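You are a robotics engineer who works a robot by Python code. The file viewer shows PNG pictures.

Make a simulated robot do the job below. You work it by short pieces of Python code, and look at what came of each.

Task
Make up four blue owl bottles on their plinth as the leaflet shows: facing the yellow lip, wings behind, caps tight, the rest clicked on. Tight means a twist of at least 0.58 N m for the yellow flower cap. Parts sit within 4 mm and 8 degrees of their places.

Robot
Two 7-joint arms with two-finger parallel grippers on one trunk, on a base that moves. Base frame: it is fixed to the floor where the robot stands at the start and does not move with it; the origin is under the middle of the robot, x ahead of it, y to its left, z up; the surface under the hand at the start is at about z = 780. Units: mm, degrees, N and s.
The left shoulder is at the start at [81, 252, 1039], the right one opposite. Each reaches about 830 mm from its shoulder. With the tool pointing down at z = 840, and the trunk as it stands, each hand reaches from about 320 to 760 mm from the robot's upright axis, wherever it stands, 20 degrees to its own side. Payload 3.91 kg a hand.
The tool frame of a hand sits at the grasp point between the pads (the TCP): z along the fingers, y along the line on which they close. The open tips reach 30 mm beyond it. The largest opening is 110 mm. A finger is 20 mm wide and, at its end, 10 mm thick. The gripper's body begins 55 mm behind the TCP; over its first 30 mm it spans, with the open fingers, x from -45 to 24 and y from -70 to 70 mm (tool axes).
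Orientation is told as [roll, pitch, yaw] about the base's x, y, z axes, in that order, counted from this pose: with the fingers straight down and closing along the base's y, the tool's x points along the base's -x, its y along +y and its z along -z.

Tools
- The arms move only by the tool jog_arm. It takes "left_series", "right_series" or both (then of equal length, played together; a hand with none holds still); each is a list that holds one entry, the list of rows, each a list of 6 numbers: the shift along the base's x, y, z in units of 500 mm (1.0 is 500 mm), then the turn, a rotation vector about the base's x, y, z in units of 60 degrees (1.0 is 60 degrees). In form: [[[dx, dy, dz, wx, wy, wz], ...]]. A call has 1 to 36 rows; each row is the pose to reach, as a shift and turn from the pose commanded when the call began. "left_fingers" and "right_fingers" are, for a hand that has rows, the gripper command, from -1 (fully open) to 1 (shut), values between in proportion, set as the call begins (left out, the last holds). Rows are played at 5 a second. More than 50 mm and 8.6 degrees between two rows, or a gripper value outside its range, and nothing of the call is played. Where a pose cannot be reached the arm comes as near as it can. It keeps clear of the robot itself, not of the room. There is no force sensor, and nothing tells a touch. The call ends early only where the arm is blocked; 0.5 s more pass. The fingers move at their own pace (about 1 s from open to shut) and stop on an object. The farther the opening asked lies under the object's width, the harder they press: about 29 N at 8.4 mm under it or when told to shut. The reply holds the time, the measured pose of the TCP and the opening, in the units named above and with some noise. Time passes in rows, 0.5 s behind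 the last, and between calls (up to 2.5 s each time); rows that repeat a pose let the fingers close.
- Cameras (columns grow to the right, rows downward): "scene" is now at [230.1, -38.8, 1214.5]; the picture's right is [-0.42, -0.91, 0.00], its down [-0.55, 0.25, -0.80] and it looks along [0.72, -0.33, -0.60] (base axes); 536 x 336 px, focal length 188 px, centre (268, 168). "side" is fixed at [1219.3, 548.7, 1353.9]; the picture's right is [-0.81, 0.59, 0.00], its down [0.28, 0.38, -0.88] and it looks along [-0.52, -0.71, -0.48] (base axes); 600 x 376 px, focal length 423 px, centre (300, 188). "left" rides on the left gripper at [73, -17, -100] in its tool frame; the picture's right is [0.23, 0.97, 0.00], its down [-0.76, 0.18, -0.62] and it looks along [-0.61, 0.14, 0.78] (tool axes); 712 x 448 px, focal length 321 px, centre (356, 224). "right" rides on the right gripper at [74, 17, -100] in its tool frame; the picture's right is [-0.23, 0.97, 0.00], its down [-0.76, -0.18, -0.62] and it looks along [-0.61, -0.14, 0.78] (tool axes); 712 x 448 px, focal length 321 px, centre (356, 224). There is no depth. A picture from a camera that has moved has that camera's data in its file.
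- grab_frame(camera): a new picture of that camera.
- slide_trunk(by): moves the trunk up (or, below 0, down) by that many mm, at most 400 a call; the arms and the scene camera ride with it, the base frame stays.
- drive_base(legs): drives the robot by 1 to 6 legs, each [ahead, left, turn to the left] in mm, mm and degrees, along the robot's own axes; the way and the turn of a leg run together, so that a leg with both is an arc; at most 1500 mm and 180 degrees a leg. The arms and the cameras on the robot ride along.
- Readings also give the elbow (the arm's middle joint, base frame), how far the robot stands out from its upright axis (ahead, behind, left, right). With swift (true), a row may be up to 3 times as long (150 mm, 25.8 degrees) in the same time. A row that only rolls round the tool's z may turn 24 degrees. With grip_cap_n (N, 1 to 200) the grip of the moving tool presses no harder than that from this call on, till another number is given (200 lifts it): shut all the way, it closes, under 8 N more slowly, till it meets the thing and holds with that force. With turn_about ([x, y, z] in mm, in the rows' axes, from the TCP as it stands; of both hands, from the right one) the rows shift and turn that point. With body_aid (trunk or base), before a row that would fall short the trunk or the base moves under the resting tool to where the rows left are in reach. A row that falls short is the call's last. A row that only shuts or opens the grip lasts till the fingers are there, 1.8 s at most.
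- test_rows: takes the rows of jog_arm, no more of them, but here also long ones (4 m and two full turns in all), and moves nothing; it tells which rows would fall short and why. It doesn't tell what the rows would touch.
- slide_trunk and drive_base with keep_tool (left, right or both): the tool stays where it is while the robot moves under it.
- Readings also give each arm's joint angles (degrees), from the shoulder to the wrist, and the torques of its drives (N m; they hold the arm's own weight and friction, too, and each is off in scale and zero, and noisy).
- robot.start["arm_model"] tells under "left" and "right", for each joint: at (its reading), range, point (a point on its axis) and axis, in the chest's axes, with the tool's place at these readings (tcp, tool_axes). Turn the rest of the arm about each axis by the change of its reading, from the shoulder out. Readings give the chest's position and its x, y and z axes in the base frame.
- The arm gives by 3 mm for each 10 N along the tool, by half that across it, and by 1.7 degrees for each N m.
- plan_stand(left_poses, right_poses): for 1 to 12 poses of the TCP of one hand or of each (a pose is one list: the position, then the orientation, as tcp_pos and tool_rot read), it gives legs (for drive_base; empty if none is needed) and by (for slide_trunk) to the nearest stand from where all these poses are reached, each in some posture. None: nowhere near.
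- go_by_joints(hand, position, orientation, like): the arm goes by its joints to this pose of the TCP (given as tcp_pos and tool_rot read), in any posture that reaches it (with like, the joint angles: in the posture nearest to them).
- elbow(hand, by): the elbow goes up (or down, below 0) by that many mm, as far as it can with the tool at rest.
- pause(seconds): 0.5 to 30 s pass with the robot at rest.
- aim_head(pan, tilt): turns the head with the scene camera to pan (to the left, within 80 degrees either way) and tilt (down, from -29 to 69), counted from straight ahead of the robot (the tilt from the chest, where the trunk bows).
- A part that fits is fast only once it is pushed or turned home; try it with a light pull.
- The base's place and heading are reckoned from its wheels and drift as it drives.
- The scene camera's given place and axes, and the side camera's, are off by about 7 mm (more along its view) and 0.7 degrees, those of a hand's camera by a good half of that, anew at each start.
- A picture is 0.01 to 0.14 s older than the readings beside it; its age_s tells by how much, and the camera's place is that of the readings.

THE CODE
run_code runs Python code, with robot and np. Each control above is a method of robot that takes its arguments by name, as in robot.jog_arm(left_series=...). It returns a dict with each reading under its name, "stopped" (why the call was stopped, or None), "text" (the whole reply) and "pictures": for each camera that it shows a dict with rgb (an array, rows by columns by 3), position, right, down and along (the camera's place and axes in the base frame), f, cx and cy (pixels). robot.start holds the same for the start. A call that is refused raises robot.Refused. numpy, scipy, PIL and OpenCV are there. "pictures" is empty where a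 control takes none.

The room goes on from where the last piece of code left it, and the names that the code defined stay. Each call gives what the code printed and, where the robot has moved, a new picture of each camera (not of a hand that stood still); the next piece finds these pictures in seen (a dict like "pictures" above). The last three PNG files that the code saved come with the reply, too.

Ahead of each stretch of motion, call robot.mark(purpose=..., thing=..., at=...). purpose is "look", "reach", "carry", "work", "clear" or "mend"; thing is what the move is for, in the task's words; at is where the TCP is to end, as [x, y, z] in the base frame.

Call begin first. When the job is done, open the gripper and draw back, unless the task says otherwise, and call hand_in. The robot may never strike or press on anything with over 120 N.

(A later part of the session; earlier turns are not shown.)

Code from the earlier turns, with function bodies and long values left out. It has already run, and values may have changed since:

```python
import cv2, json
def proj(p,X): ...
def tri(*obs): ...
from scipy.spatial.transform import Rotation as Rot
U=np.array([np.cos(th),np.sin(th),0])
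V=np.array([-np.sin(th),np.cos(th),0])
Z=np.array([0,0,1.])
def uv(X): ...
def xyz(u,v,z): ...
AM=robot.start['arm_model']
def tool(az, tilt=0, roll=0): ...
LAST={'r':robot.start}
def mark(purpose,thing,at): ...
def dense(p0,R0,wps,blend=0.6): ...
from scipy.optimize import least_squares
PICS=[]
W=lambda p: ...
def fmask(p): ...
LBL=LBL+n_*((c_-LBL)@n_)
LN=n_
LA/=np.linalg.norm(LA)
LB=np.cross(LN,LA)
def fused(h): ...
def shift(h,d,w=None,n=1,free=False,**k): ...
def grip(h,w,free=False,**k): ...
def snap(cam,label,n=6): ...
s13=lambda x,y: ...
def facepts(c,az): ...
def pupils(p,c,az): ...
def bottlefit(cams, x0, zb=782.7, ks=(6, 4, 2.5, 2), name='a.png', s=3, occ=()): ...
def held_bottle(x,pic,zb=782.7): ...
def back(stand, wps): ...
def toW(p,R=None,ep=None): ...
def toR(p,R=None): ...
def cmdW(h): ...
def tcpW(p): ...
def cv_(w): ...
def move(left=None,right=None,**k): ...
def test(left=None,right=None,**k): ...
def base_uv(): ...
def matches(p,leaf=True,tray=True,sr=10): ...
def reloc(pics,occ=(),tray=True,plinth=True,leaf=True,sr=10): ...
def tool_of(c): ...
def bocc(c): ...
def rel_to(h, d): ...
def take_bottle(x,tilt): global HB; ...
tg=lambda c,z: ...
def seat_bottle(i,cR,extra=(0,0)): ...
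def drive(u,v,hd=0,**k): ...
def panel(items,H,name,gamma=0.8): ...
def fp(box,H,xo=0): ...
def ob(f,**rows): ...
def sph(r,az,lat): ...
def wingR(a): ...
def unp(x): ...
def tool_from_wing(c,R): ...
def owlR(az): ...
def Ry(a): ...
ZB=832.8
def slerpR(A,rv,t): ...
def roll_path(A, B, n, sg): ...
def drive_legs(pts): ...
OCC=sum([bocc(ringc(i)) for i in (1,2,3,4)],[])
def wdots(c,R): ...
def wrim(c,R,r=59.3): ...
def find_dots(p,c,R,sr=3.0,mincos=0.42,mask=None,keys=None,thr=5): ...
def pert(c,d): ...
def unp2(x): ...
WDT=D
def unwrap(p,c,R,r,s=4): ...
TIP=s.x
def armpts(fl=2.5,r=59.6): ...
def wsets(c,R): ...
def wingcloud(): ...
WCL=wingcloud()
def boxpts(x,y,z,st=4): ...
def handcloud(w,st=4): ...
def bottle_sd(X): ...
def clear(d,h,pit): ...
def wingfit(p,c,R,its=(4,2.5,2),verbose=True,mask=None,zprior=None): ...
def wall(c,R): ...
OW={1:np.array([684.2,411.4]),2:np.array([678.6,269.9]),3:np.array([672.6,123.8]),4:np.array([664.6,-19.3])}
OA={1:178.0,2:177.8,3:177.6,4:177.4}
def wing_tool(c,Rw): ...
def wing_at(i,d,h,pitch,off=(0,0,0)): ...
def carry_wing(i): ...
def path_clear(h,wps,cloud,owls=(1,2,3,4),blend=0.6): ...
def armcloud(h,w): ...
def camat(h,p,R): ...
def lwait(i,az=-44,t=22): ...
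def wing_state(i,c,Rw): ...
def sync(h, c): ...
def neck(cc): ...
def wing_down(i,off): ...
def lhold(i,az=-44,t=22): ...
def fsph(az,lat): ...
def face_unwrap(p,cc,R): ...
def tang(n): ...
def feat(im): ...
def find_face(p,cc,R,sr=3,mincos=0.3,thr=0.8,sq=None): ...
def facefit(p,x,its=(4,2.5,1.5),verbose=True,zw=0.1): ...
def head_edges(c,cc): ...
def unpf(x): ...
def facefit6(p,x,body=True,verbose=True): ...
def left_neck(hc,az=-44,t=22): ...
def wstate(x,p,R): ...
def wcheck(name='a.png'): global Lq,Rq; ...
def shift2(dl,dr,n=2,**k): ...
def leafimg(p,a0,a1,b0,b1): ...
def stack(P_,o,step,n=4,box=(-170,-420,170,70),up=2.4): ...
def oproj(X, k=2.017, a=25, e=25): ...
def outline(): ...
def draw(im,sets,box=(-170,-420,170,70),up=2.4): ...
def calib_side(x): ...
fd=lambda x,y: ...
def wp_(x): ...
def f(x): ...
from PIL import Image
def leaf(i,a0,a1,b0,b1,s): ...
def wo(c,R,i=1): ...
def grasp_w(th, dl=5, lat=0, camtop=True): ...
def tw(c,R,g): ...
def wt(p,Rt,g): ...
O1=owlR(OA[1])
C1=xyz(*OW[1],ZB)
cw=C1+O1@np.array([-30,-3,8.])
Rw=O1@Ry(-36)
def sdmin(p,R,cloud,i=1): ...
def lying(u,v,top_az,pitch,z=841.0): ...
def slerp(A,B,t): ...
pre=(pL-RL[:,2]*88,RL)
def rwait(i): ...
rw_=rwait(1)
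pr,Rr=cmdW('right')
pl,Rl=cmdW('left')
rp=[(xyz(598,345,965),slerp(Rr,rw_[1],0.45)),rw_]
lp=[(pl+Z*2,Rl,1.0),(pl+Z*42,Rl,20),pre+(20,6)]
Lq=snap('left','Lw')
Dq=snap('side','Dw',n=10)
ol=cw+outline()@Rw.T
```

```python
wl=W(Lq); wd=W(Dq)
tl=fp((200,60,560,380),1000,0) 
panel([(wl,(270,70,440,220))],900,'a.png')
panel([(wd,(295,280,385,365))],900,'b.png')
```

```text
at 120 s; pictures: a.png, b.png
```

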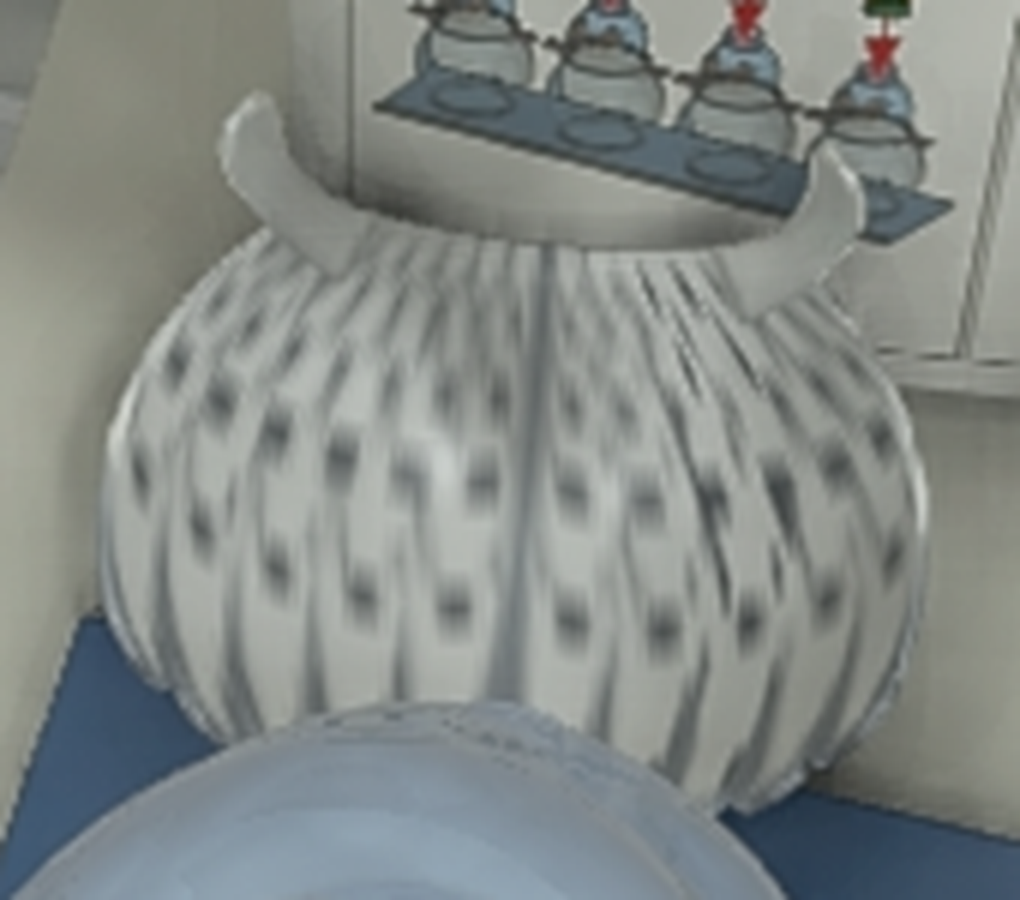

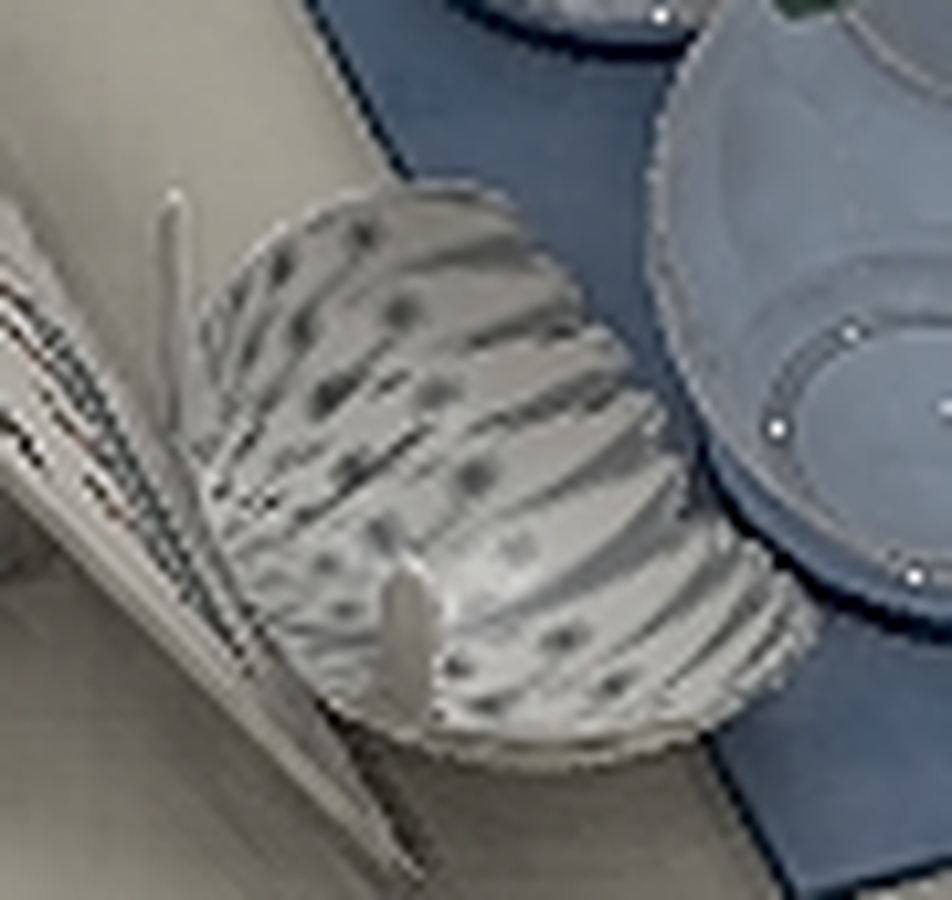

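```python
f_=fp((270,70,440,220),900); g_=lambda x,y:(295+x/900*85,280+y/900*85)
tA=tri((wl,*f_(252,103)),(wd,*g_(408,570))); tB=tri((wl,*f_(835,150)),(wd,*g_(175,197)))
print(uv(tA[0]),tA[1],uv(tB[0]),tB[1],np.linalg.norm(tA[0]-tB[0]),TIP)
def f(x):
    c=xyz(x[0],x[1],x[2]); R=O1@Rot.from_rotvec(np.radians([0,0,x[3]])).as_matrix()@Ry(-x[4])@Rot.from_rotvec(np.radians([0,0,x[5]])).as_matrix()
    T=np.array([[11.1,-40.6,43.3],[11.1,40.6,43.3]]); X=c+T@R.T
    r=[(proj(wl,X)-np.array([f_(252,103),f_(835,150)])).ravel(),(proj(wd,X)-np.array([g_(408,570),g_(175,197)])).ravel()*0.3,[(x[2]-840.5)*2]]
    r.append(proj(wl,(c+R@sph(58.6,np.array([0.]),np.array([48.7]))[0])[None])[0]-np.array(f_(548,245)))
    return np.concatenate(r),c,R
s=least_squares(lambda x:f(x)[0],[790,410,840.5,0,100,0]); print(s.x,s.fun); _,cw,Rw=f(s.x)
m=fmask(wl).copy(); m[:104]=0
cw,Rw=wingfit(wl,cw,Rw,mask=m); print(uv(cw),wo(cw,Rw))
panel([(wl,(270,70,440,220),[cw+outline()@Rw.T]+wall(cw,Rw)[:1]),(wd,(295,280,385,365),[cw+outline()@Rw.T])],760,'a.png')
Y=cw+WCL@Rw.T-LBL; print('leaflet gap',(Y@LN).min(),'bottle gap',sdmin(cw,Rw,WCL),'lowest',(cw+WCL@Rw.T)[:,2].min())
```

```text
[806.8 462.  851.4] [0.3, 0.3] [812.2 382.2 853.3] [0.7, 0.7] 80.00473039335942 [11.1 40.6 43.3]
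[766.8 418.2 840.3   6.9  85.8  -0.9] [ 1.1  0.5 -0.8  0.2  0.1 -0.4 -0.2 -0.5 -0.3 -0.2 -0.5]
dots 22 rms px 0.24 sd [0.27, 0.38, 0.49, 0.15, 0.3, 0.47]
[767.7 418.9 839.1] (array([-83.3, -11.2,   6.3]), array([  5.3, -85.4,   4.6]))
leaflet gap 0.4499285855066096 bottle gap -3.0 lowest 778.5127261387455
at 120 s; pictures: a.png
```

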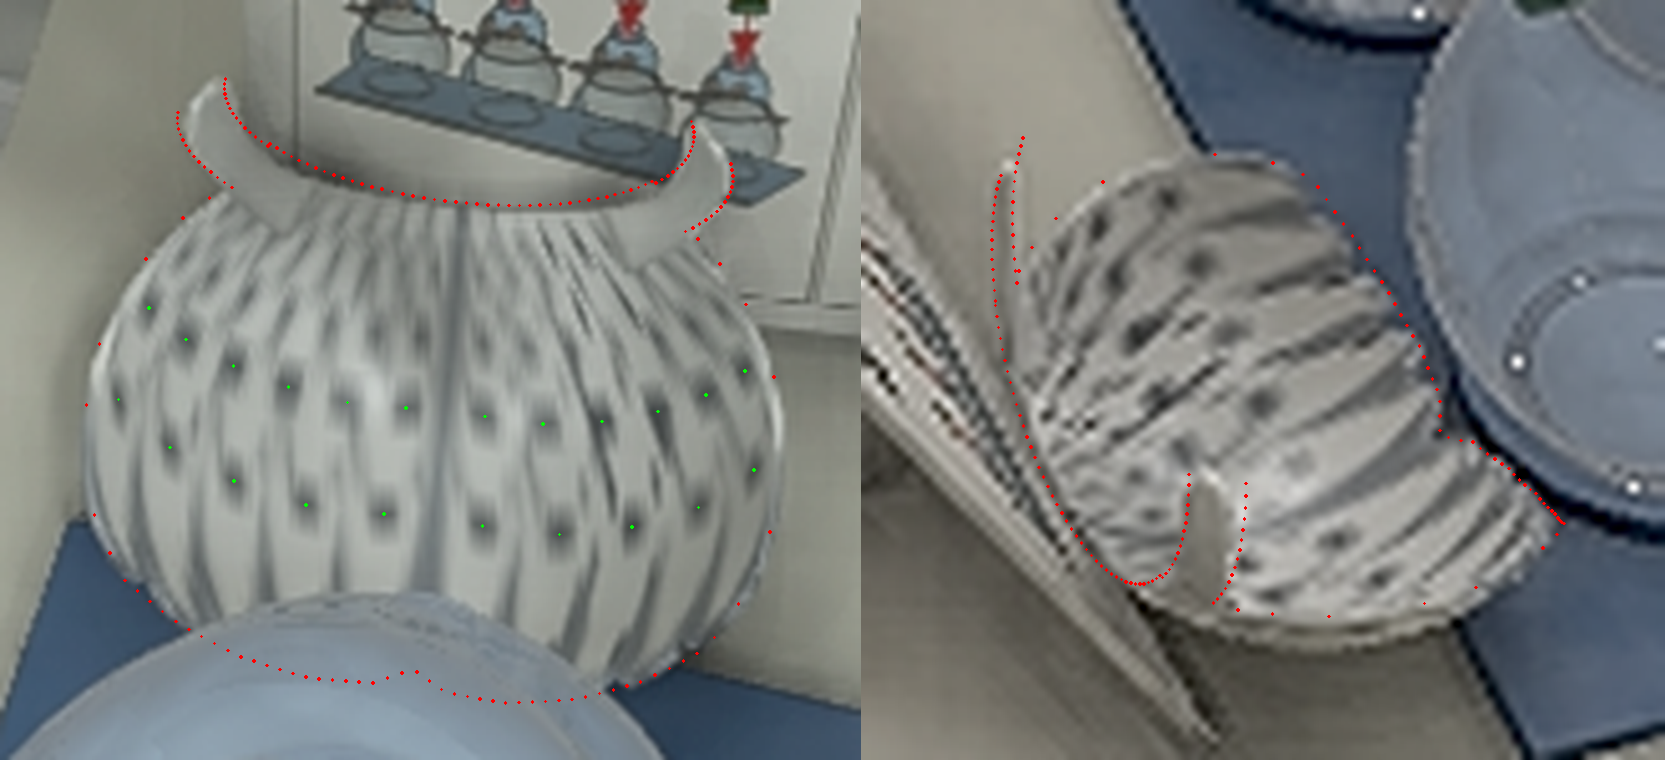

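```python
g8=grasp_w(8,5,7,camtop=False)
pL,RL=tw(cw,Rw,g8); print(uv(pL),uv(RL[:,2]*100),uv(RL[:,0]*100))
def lgap(X):
    Y=X-LBL; k=(Y@LA>-15)&(Y@LA<435)&(Y@LB<315); return round(float((Y[k]@LN).min()),1) if k.any() else 999
print('hand-leaflet',lgap(pL+armcloud('left',106)@RL.T),'hand-bottle',sdmin(pL,RL,armcloud('left',106)))
test(left=[(pL-RL[:,2]*50,RL),(pL,RL),(pL+U*25+Z*50,RL),(pL+U*15+Z*120,RL)])
```

```text
[814.5 422.4 866.6] [ -6.1  -1.6 -99.8] [-99.6  -6.6   6.2]
hand-leaflet 10.8 hand-bottle 23.4
9 rows: left hand would fall short: row 3, 4, 5, 6, 7, 8, 9 (row 3: the arm would meet the robot's body; short by 32.0 mm and 2.0 degrees; no clear posture reaches the last pose from here; it does with the base 100.0 mm ahead and 0.0 to the left; it does with the tool turned by [-6.0, -29.0, 0.0] degrees about the base axes; with body_aid the robot looks for a place from which the rows are in reach)
at 120 s; pictures: scene, side
```

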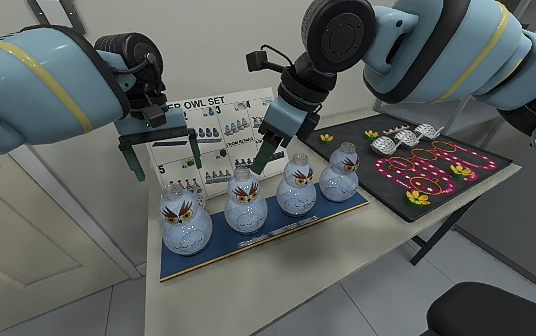

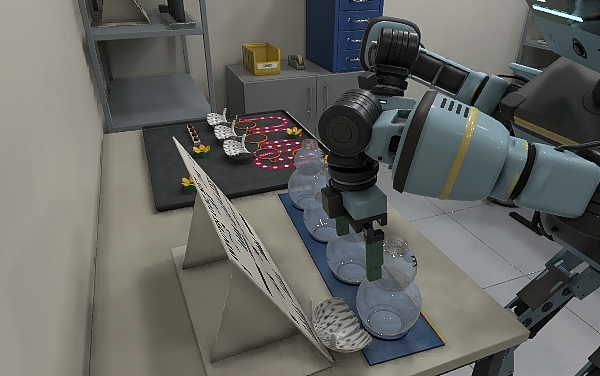

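```python
def wpose(i,d,h,pitch=0,off=(0,0,0)):
    R=owlR(OA[i]); return xyz(*OW[i],ZB)-R[:,0]*d+Z*h+R@np.array(off,float),R@Ry(pitch)
def lift1(g):
    a=[(cw+U*7+Z*11,Rw),(cw+U*17+Z*32,Rw),(cw+U*24+Z*62,Rw),(cw+U*20+Z*125,slerp(Rw,O1,0.2)),(xyz(760,414,1025),slerp(Rw,O1,0.55)),wpose(1,40,185,-8),wpose(1,33,140,0)]
    return a
W_=lift1(g8)+[wpose(1,33,0),wpose(1,0,0)]
A=dense(cw,Rw,W_,0.3)[::4]; out=[]
for a in A:
    c=a[:3];R=Rot.from_quat(a[3:]).as_matrix(); p,Rt=tw(c,R,g8); X=c+WCL@R.T; H=p+armcloud('left',90.4)@Rt.T
    out.append((*uv(c),bottle_sd(X[X[:,2]>792]-C1).min(),lgap(X),bottle_sd(H-C1).min(),lgap(H),H[:,2].min()))
out=np.array(out); np.set_printoptions(linewidth=160); print(np.round(out[::3]))
full=[(pL-RL[:,2]*50,RL),(pL,RL)]+[tw(c,R,g8) for c,R in W_]
for st in [(175,398,0),(190,398,0),(165,398,-8),(150,398,-14)]:
    print(st); 
    bk=back(st,full); 
    test(left=[w+(120,25) for w in bk])
```

```text
[[ 768.  419.  839.    6.    0.   23.   11.  835.]
 [ 770.  419.  843.    5.    0.   26.   11.  839.]
 [ 780.  419.  862.    7.    1.   43.   12.  858.]
 [ 788.  419.  885.   12.    6.   64.   17.  881.]
 [ 791.  419.  906.   20.   14.   80.   25.  904.]
 [ 790.  419.  923.   29.   22.   87.   36.  924.]
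 [ 789.  419.  939.   39.   32.   95.   47.  943.]
 [ 788.  419.  956.   43.   41.  104.   58.  962.]
 [ 786.  418.  969.   44.   50.  110.   70.  977.]
 [ 781.  418.  978.   45.   58.  113.   81.  989.]
 [ 777.  417.  987.   47.   66.  115.   92. 1001.]
 [ 773.  416.  996.   50.   74.  116.  104. 1013.]
 [ 769.  416. 1006.   54.   83.  117.  116. 1024.]
 [ 765.  415. 1015.   58.   91.  118.  128. 1036.]
 [ 760.  414. 1023.   63.   99.  118.  140. 1046.]
 [ 755.  413. 1024.   63.  104.  113.  149. 1049.]
 [ 750.  413. 1023.   63.  108.  105.  157. 1050.]
 [ 744.  412. 1022.   62.  112.   99.  165. 1045.]
 [ 739.  411. 1021.   62.  116.   93.  173. 1034.]
 [ 734.  411. 1020.   60.  120.   88.  180. 1023.]
 [ 728.  410. 1019.   59.  124.   84.  186. 1012.]
 [ 723.  410. 1011.   57.  125.   78.  189.  994.]
 [ 720.  410.  989.   46.  117.   67.  184.  963.]
 [ 717.  410.  964.   36.  107.   49.  175.  932.]
 [ 717.  410.  938.   32.   94.   32.  162.  905.]
 [ 717.  410.  912.   25.   81.   22.  149.  879.]
 [ 717.  410.  885.   10.   68.   10.  136.  852.]
 [ 717.  410.  859.    7.   54.    7.  123.  826.]
 [ 712.  410.  838.    7.   48.    7.  116.  805.]
 [ 693.  411.  833.    1.   62.    2.  131.  800.]
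 [ 684.  411.  833.    2.   70.    2.  138.  800.]]
(175, 398, 0)
9 rows: every row is in reach
(190, 398, 0)
9 rows: every row is in reach
(165, 398, -8)
10 rows: every row is in reach
(150, 398, -14)
10 rows: every row is in reach
at 120 s; pictures: scene, side
```

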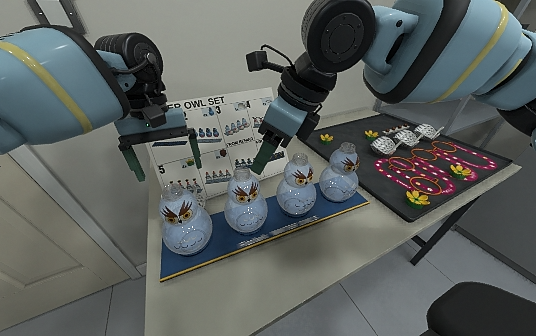

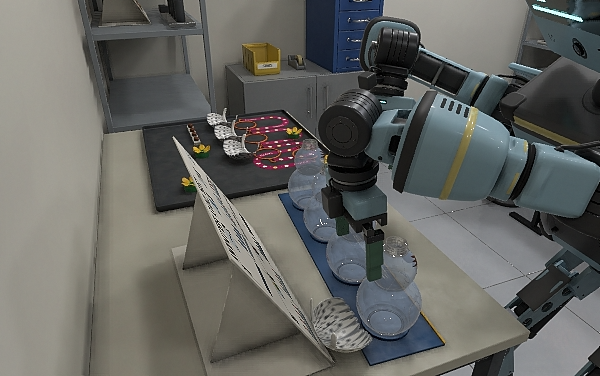

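```python
st=(178,398,0)
bk=back(st,full)
test(left=[w+(60,10) for w in bk])
def right_neck(hc,az=45,t=25):
    R=tool(az,t,180); return hc+Z*45.5-R[:,2]*24,R
rn=right_neck(C1+Z*76.2)
test(right=back(st,[(rn[0]+Z*50-V*30,rn[1]),rn]))
```

```text
17 rows: every row is in reach
7 rows: every row is in reach
at 120 s; pictures: scene, side
```

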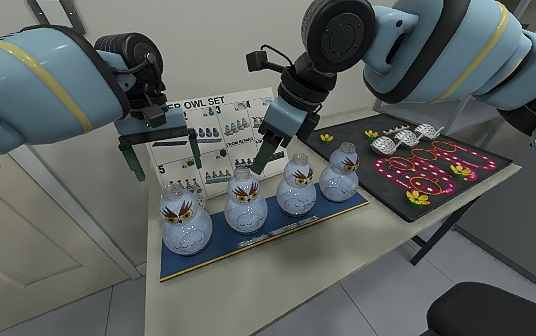

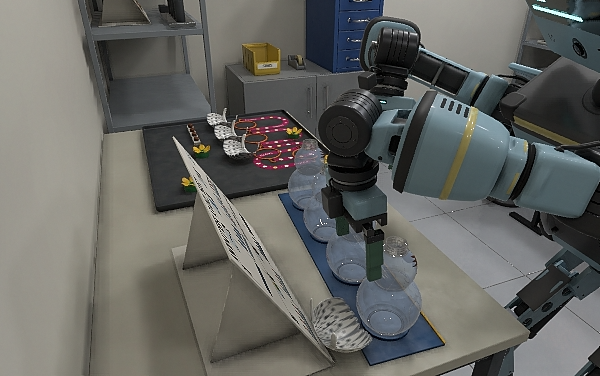

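```python
mark('mend','wings',toR(pL))
r=drive_legs([(178,398)])
r=move(left=[(pL-RL[:,2]*38-U*3,RL,25,5)])
Lq=snap('left','Lw2');Rq=snap('right','Rw2');Sq=snap('scene','Sw2')
print(OCC)
wl=W(Lq); panel([(wl,(200,0,560,300),[cw+outline()@Rw.T]+wall(cw,Rw)[:1])],1000,'a.png')
```

```text
base (array([178.3, 399.3]), np.float64(-0.14803073210605655)) stopped None
  left at [816.  417.3 905.3] lag [-0.2 -0.9  0.7] [-0.1  0.3 -0.2] w 106.3 q [130, 1, -94, 47, -79, 94, -130] tq [20.23, -0.91, 5.43, -0.31, 0.09, -0.08, 0.06]
[(array([770.1, 207.9, 833. ]), 57), (array([770.1, 207.9, 909. ]), 39), (array([725.1,  71.6, 833. ]), 57), (array([725.1,  71.6, 909. ]), 39), (array([680.1, -64.8, 833. ]), 57), (array([680.1, -64.8, 909. ]), 39), (array([ 635.1, -201.2,  833. ]), 57), (array([ 635.1, -201.2,  909. ]), 39)]
at 123 s; pictures: scene, right, left, side, a.png
```

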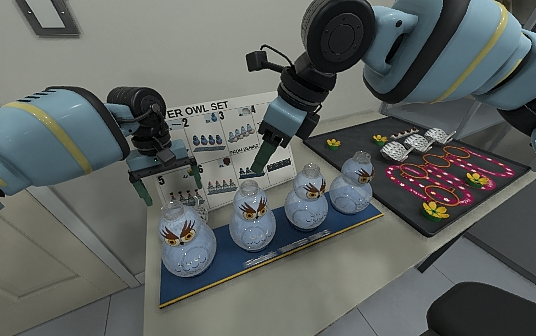

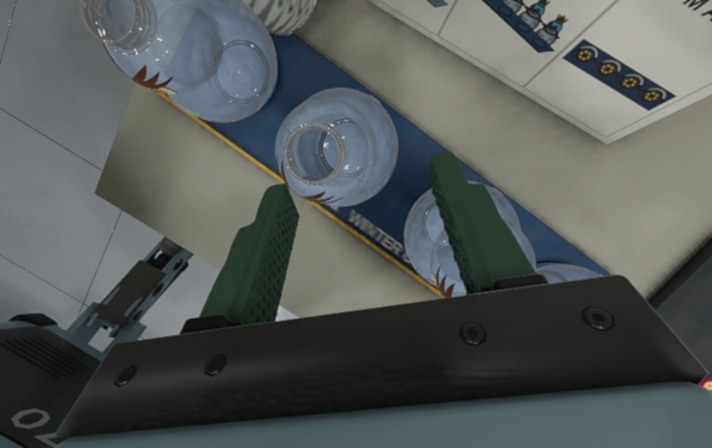

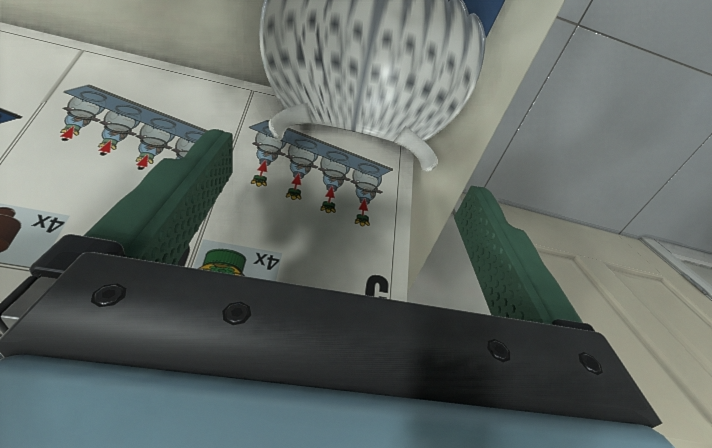

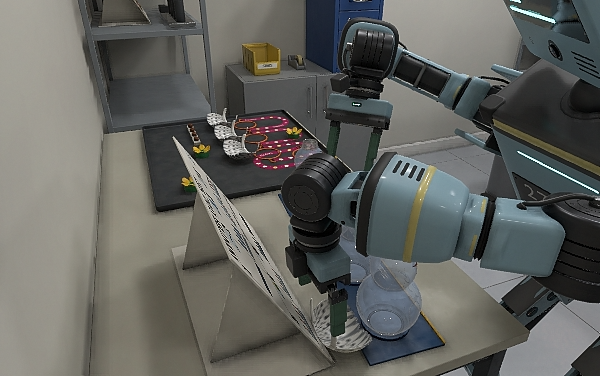

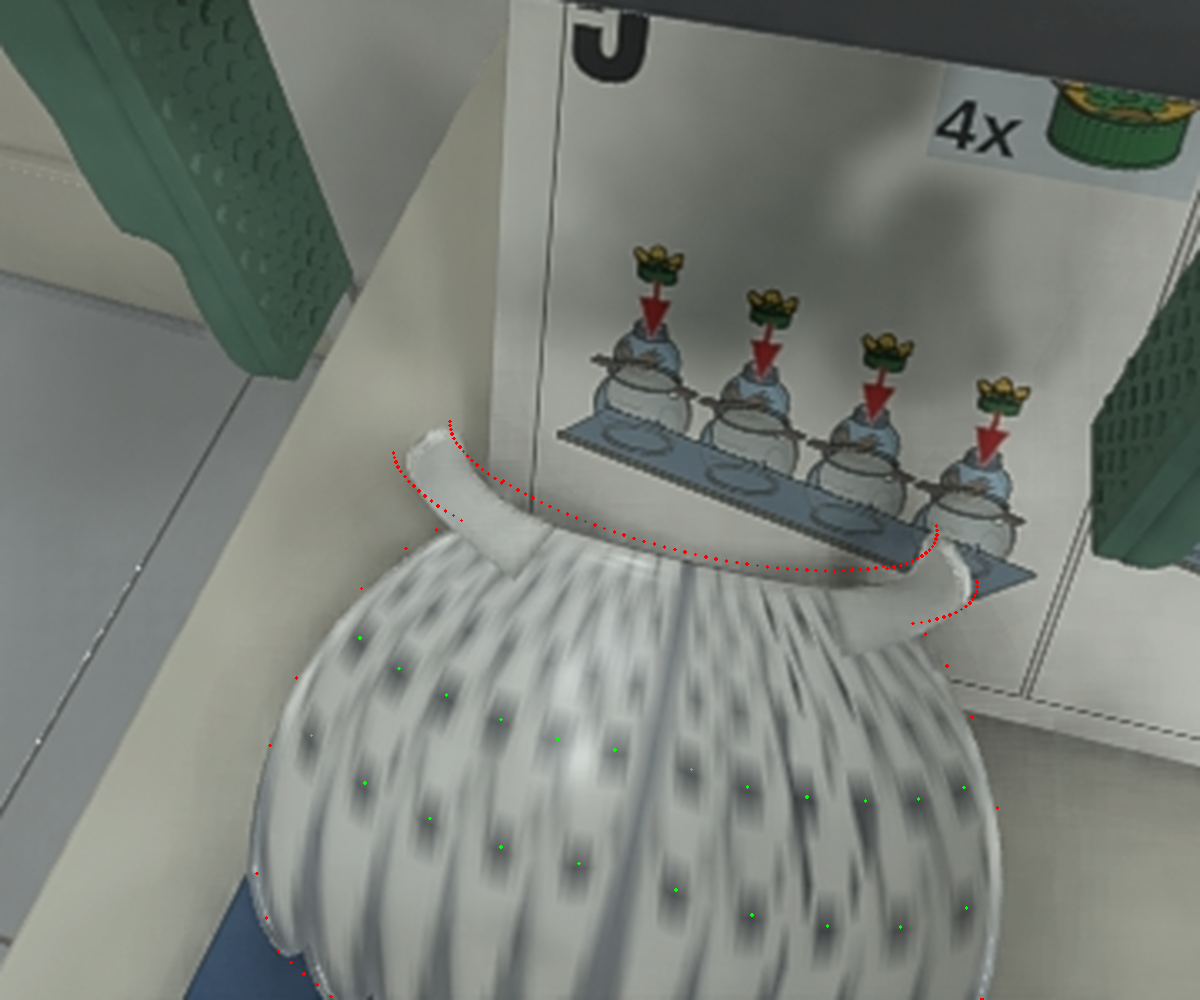

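```python
cw,Rw=wingfit(wl,cw,Rw); print(uv(cw),wo(cw,Rw))
p,R=tcpW(Lq); print('wing in tool',R.T@(cw-p))
aa=np.linspace(-104,104,70)
sets=[cw+sph(58.6,aa,48.7+0*aa)@Rw.T, cw+sph(58.6,aa,46+0*aa)@Rw.T, cw+sph(58.6,aa,39+0*aa)[abs(aa)>55]@Rw.T, cw+sph(60.5,aa,39+0*aa)[abs(aa)>55]@Rw.T]
panel([(wl,(255,85,455,185),sets)],750,'a.png')
print({k:np.round([np.linalg.norm(v),np.degrees(np.arctan2(v[1],-v[0])),np.degrees(np.arcsin(v[2]/np.linalg.norm(v)))],1).tolist() for k,v in WDT.items()})
```

```text
dots 18 rms px 0.45 sd [0.17, 0.43, 0.32, 0.09, 0.22, 0.48]
[767.  419.  838.2] (array([-82.6, -11.3,   5.4]), array([  5.3, -85.5,   4.6]))
wing in tool [42.3  0.6 69.8]
{(('1', 0), 1): [58.7, 9.1, -10.0], (('1', 0), -1): [58.7, -9.1, -10.0], (('1', 1), 1): [58.6, 23.6, -10.7], (('1', 1), -1): [58.6, -23.6, -10.7], (('1', 2), 1): [58.5, 38.0, -9.2], (('1', 2), -1): [58.5, -38.0, -9.2], (('1', 3), 1): [58.5, 52.2, -6.6], (('1', 3), -1): [58.5, -52.2, -6.6], (('1', 4), 1): [58.5, 66.5, -2.1], (('1', 4), -1): [58.5, -66.5, -2.1], (('2', 0), 1): [58.6, 7.5, 9.5], (('2', 0), -1): [58.6, -7.5, 9.5], (('2', 1), 1): [58.7, 18.5, 8.7], (('2', 1), -1): [58.7, -18.5, 8.7], (('2', 2), 1): [58.5, 30.3, 9.2], (('2', 2), -1): [58.5, -30.3, 9.2], (('2', 3), 1): [58.5, 42.3, 10.3], (('2', 3), -1): [58.5, -42.3, 10.3], (('2', 4), 1): [58.6, 53.9, 11.8], (('2', 4), -1): [58.6, -53.9, 11.8], (('2', 5), 1): [58.7, 65.3, 14.1], (('2', 5), -1): [58.7, -65.3, 14.1]}
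at 123 s; pictures: a.png
```

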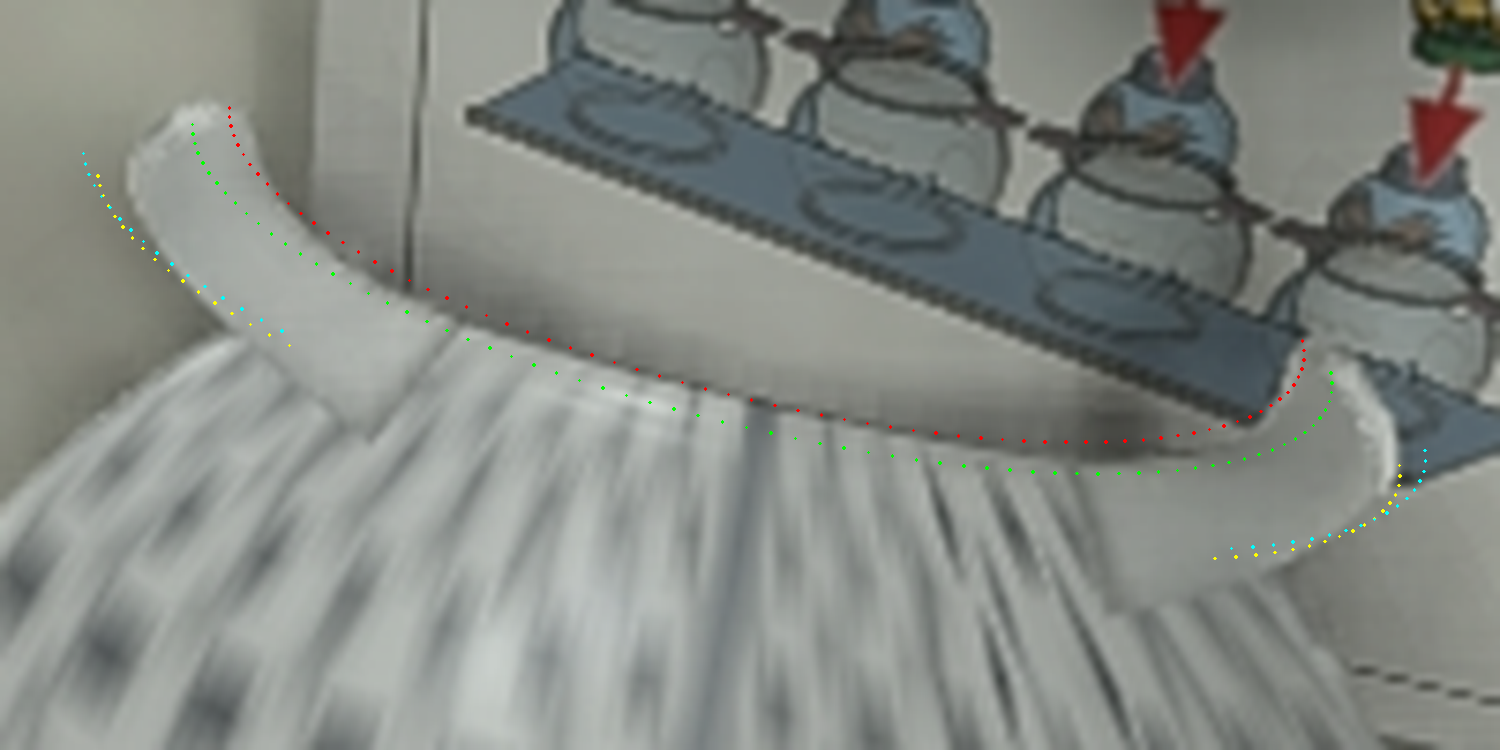

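```python
az,lat=np.meshgrid(np.arange(-110,110,0.15),np.arange(60,-50,-0.15))
X=cw+sph(58.6,az,lat)@Rw.T; q=proj(wl,X).astype(np.float32)
im=cv2.remap(wl['rgb'],q[...,0]-.5,q[...,1]-.5,cv2.INTER_CUBIC).copy()
for a in range(-100,101,20): im[::6,int((a+110)/0.15)]=(255,0,0)
for l in range(-40,60,10): im[int((60-l)/0.15),::6]=(255,0,0)
Image.fromarray(im).save('a.png')
```

```text
at 123 s; pictures: a.png
```

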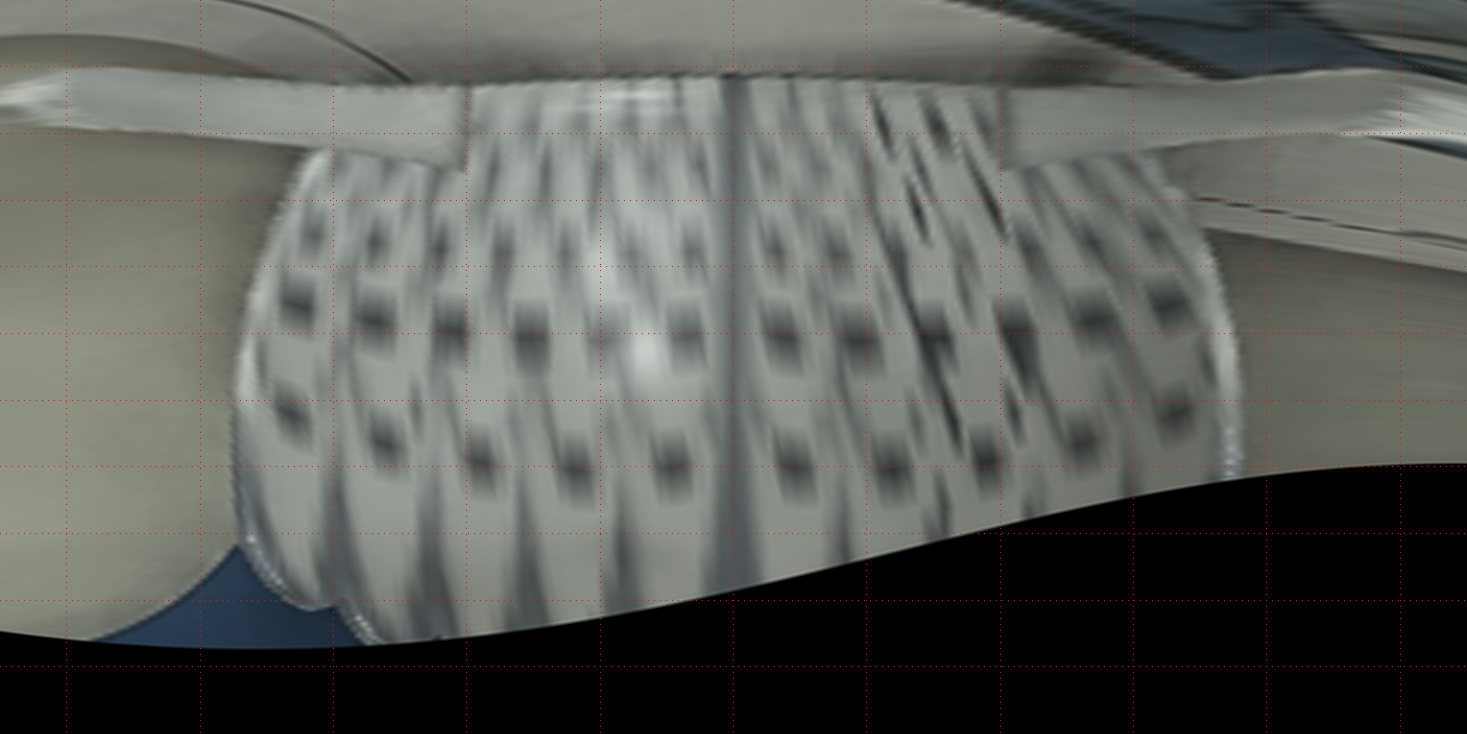

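```python
iw=[i for i,p in enumerate(PICS) if p['label']=='Lw2'][0]
Image.fromarray(leaf(iw,10,110,20,90,15)).save('a.png')
Image.fromarray(leaf(7,310,410,145,205,15)).save('b.png')
Image.fromarray(leaf(7,205,315,150,260,11)).save('c.png')
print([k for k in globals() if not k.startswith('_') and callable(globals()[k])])
```

```text
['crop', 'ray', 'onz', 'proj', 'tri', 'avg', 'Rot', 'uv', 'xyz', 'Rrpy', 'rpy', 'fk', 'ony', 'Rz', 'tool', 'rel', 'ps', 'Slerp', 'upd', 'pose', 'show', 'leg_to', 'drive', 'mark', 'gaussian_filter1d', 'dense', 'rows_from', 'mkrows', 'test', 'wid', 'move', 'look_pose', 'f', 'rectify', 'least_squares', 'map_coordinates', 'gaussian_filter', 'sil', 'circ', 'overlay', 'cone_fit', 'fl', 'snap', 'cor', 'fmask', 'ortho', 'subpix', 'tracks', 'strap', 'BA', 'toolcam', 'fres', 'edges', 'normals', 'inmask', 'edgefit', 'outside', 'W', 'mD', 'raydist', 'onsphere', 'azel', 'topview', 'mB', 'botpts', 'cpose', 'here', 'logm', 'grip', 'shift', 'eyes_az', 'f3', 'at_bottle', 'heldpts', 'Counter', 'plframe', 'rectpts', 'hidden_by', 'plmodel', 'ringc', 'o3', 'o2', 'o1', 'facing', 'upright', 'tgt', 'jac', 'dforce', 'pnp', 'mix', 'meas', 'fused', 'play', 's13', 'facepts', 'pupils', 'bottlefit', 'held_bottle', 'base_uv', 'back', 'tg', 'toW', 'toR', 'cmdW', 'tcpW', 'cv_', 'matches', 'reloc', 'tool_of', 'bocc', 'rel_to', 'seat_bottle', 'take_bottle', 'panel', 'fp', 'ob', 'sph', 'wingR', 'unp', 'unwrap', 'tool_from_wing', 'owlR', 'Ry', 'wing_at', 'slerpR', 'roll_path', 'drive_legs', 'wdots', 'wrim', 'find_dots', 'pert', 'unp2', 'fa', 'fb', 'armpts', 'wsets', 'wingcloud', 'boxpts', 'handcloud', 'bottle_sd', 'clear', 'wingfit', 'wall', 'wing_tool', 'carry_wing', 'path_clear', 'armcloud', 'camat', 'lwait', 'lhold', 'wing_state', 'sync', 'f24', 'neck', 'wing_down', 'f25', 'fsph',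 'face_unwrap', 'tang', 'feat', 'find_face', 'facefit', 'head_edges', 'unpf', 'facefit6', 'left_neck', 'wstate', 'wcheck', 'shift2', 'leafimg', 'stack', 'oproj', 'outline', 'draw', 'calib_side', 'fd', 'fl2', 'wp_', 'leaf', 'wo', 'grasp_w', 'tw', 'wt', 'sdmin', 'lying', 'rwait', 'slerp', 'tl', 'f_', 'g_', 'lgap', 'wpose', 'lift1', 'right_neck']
at 123 s; pictures: a.png, b.png, c.png
```

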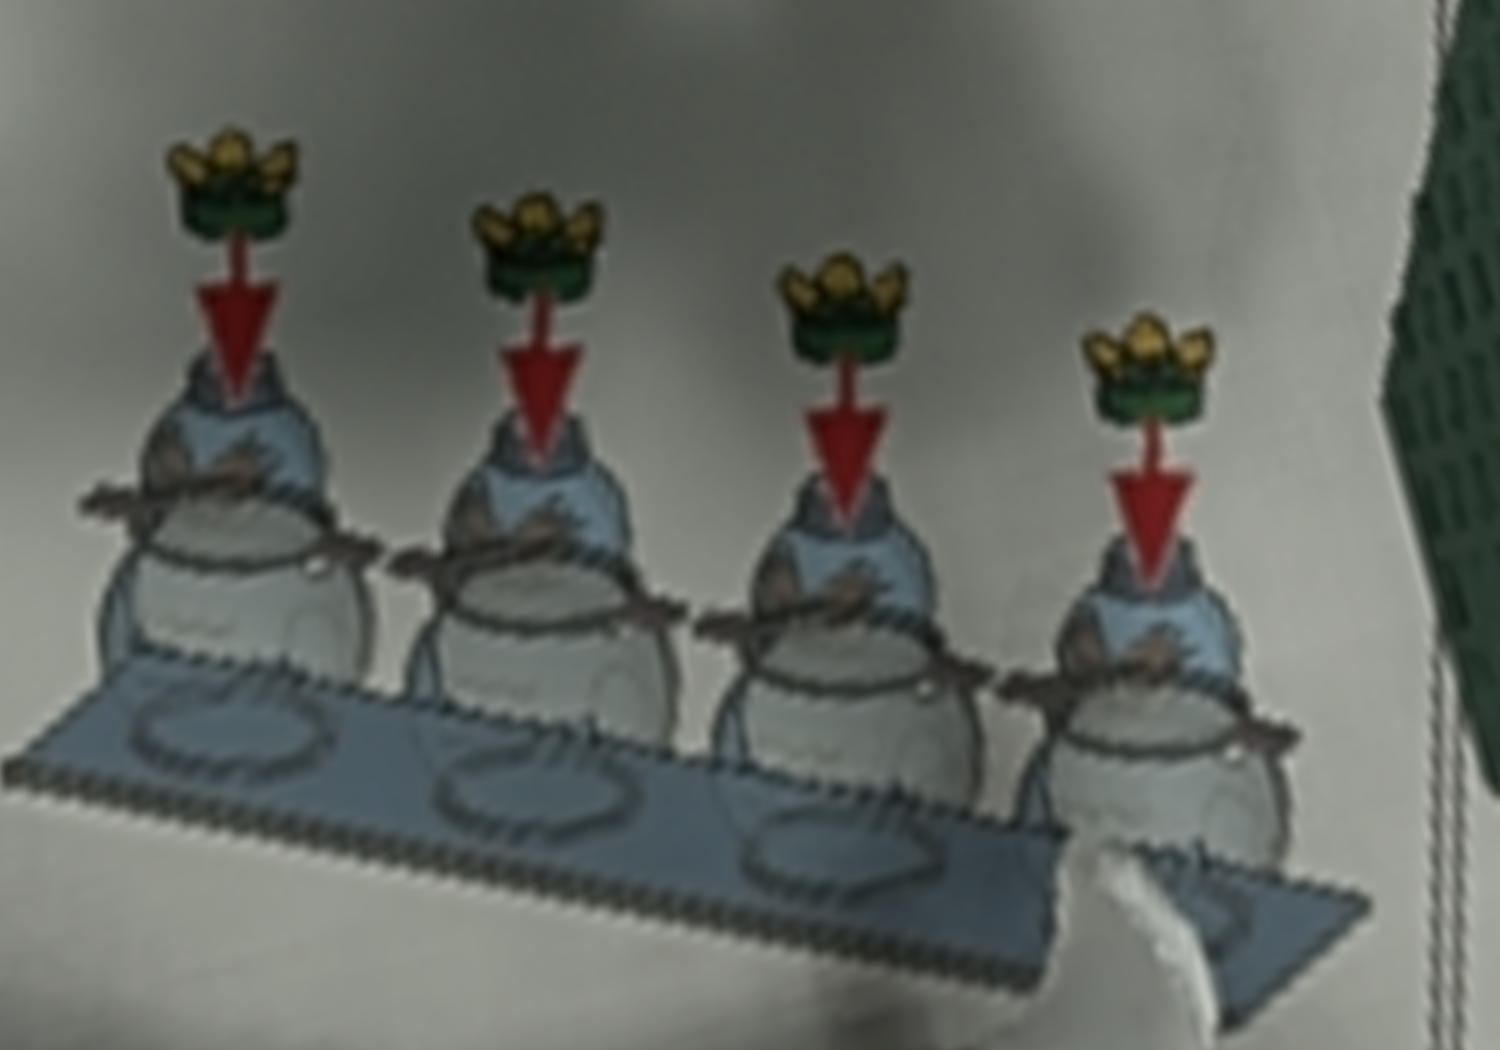

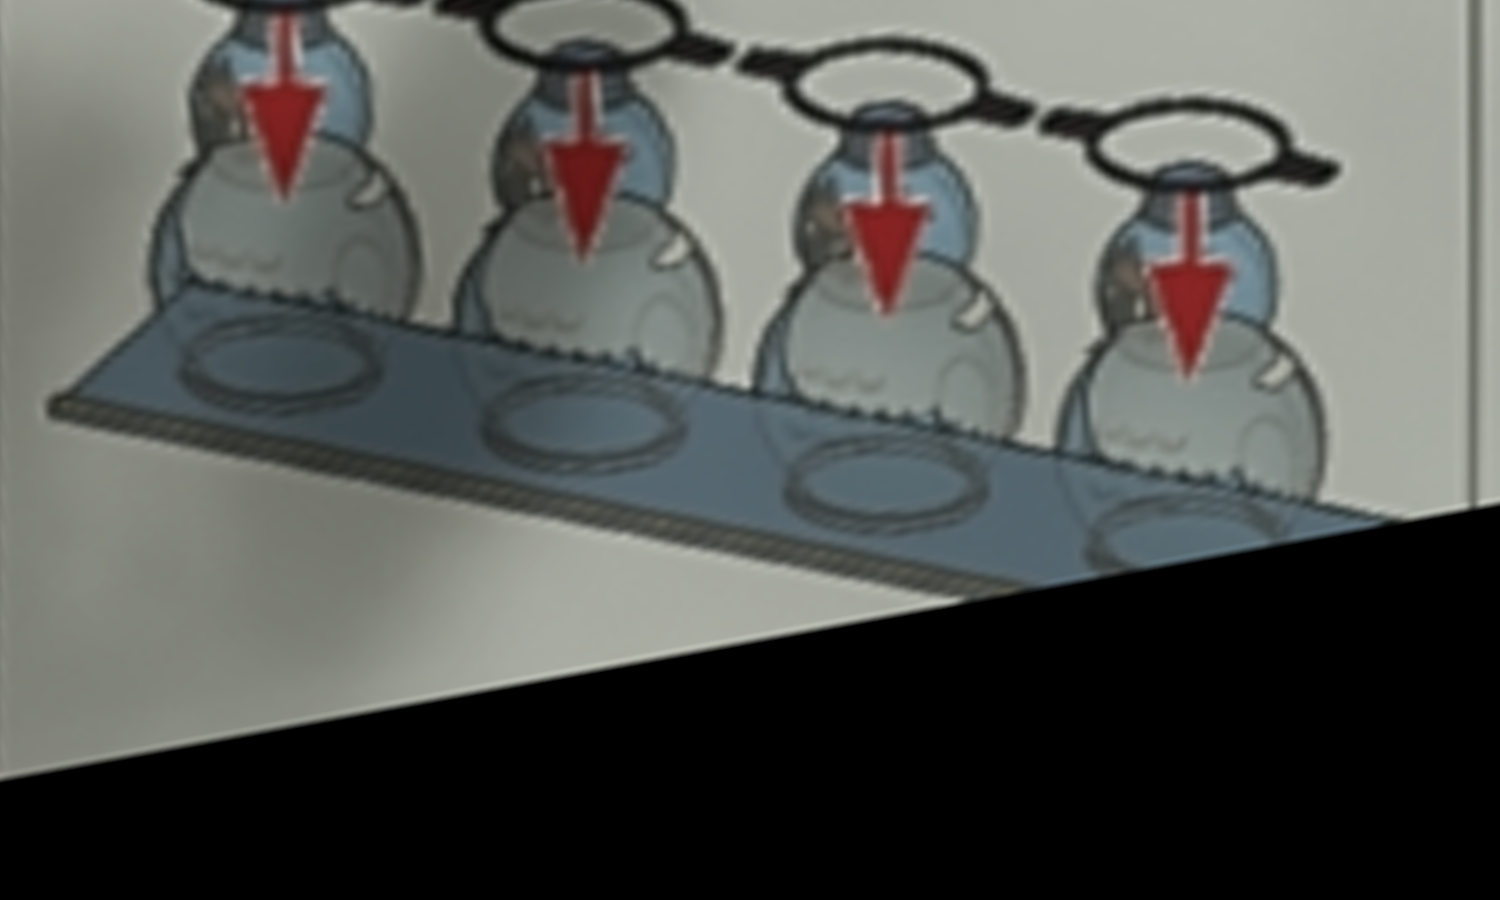

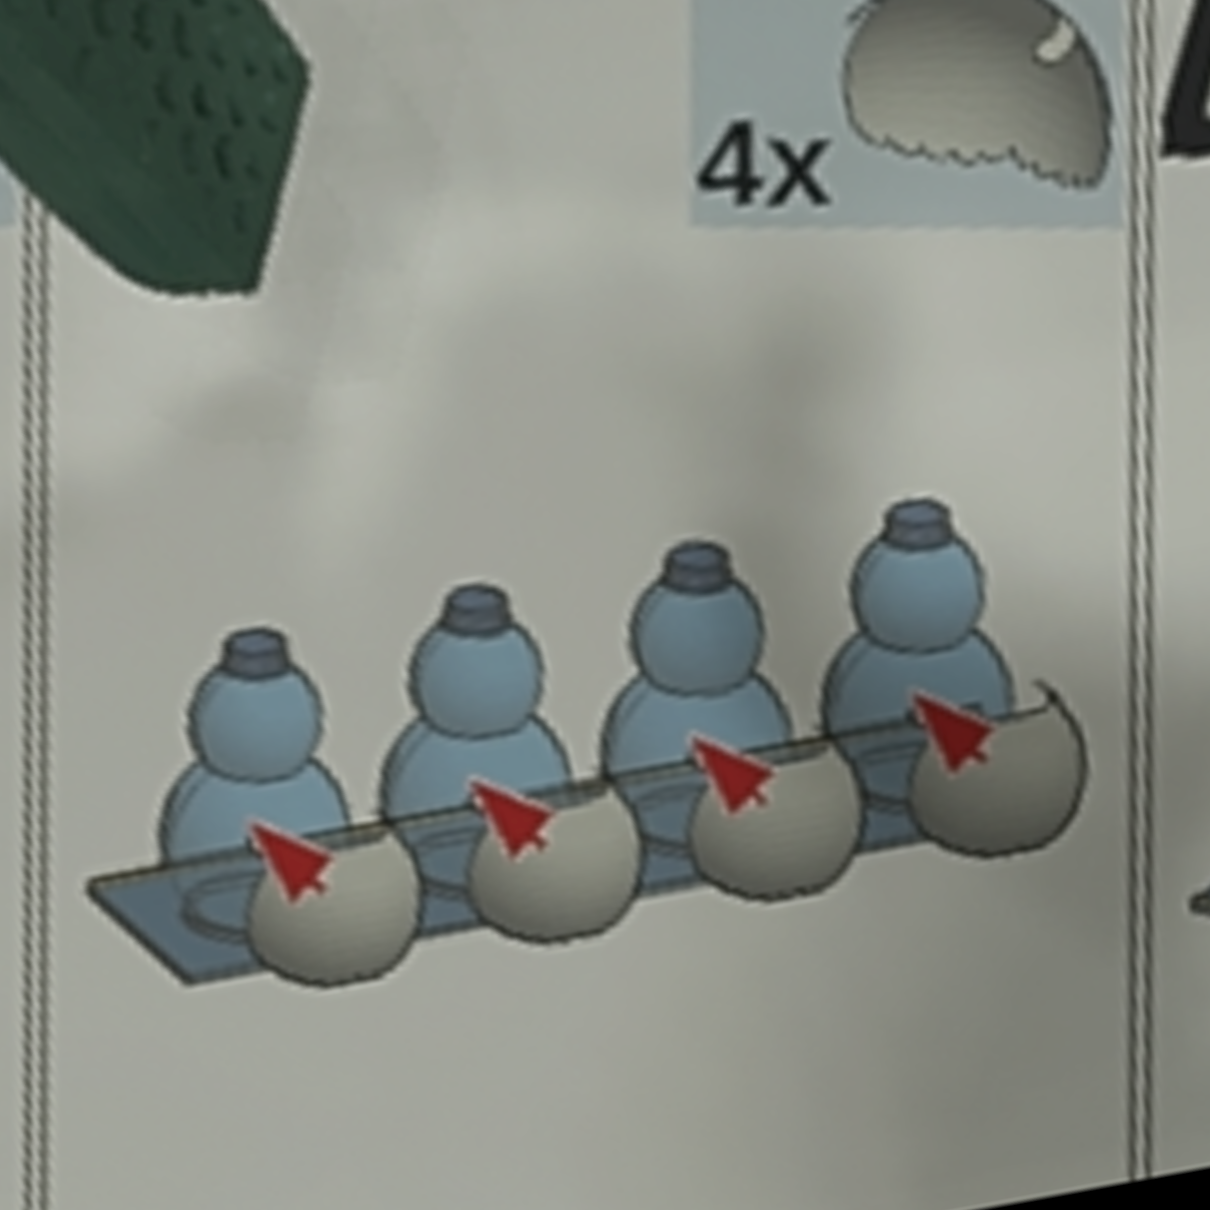

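```python
P4b=leaf(7,300,420,140,215,15).astype(float); P4b=(np.clip(P4b/255*1.3,0,1)*255).astype(np.uint8)
# ring centres in this picture (from b.png, shifted by the new window)
o=np.array([281+150,364+150]); step=np.array([302.3,59.5])
S=stack(P4b,o,step,n=3,box=(-170,-420,170,70),up=2.4)
def outline2():
    az=np.arange(-62,62.1,3); hi=np.interp(abs(az),[0,20,40,55,70,95],[48.7,48.2,47.1,47.2,48,49.6])
    aa=np.r_[np.arange(62,101,3),-np.arange(62,101,3)]
    a2=np.r_[np.arange(62,101,3),-np.arange(62,101,3)]; lo=np.interp(abs(a2),[40,62,80,95,101],[34.5,37.8,39.6,41,43])
    sl=np.array([36,30,24,18,12,6,0,-6,-12,-18,-24,-28,-31]); sa=np.array([63.5,66.5,69,71.5,73.3,74.4,74.8,75,74.8,73.8,71.5,69,64])
    a3=np.arange(-60,61,4); b3=np.interp(abs(a3),[0,8,22,38,52,66],[-38,-42,-43,-41,-37,-31])
    return np.vstack([sph(59,az,hi),sph(59,aa,np.interp(abs(aa),[0,20,40,55,70,95],[48.7,48.2,47.1,47.2,48,49.6])),sph(59.4,a2,lo),sph(59.4,sa,sl),sph(59.4,-sa,sl),sph(59,a3,b3)])
k=np.hypot(302.3,0)/143.5/np.cos(np.radians(25)); print(k, np.degrees(np.arcsin(59.5/302.3/np.tan(np.radians(25)))))
ims=[]
for pit in (0,5):
    cc=np.array([0,0,51.3]); t=np.linspace(0,2*np.pi,60)
    ringp=oproj(np.stack([43*np.cos(t),43*np.sin(t),3.5+0*t],1),k); hd=oproj((cc+[0,0,76.2])[None],k)+k*37.6*np.stack([np.cos(t),np.sin(t)],1); bd=oproj(cc[None],k)+k*55.6*np.stack([np.cos(t),np.sin(t)],1)
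    sh=-oproj(np.array([[0,0,3.5]]),k)
    ims.append(draw(S,[oproj(cc+outline2()@Ry(pit).T,k)+sh,np.vstack([ringp,hd,bd])+sh]))
Image.fromarray(np.hstack(ims)).save('a.png')
```

```text
2.3243982223161064 24.96668258199307
at 123 s; pictures: a.png
```

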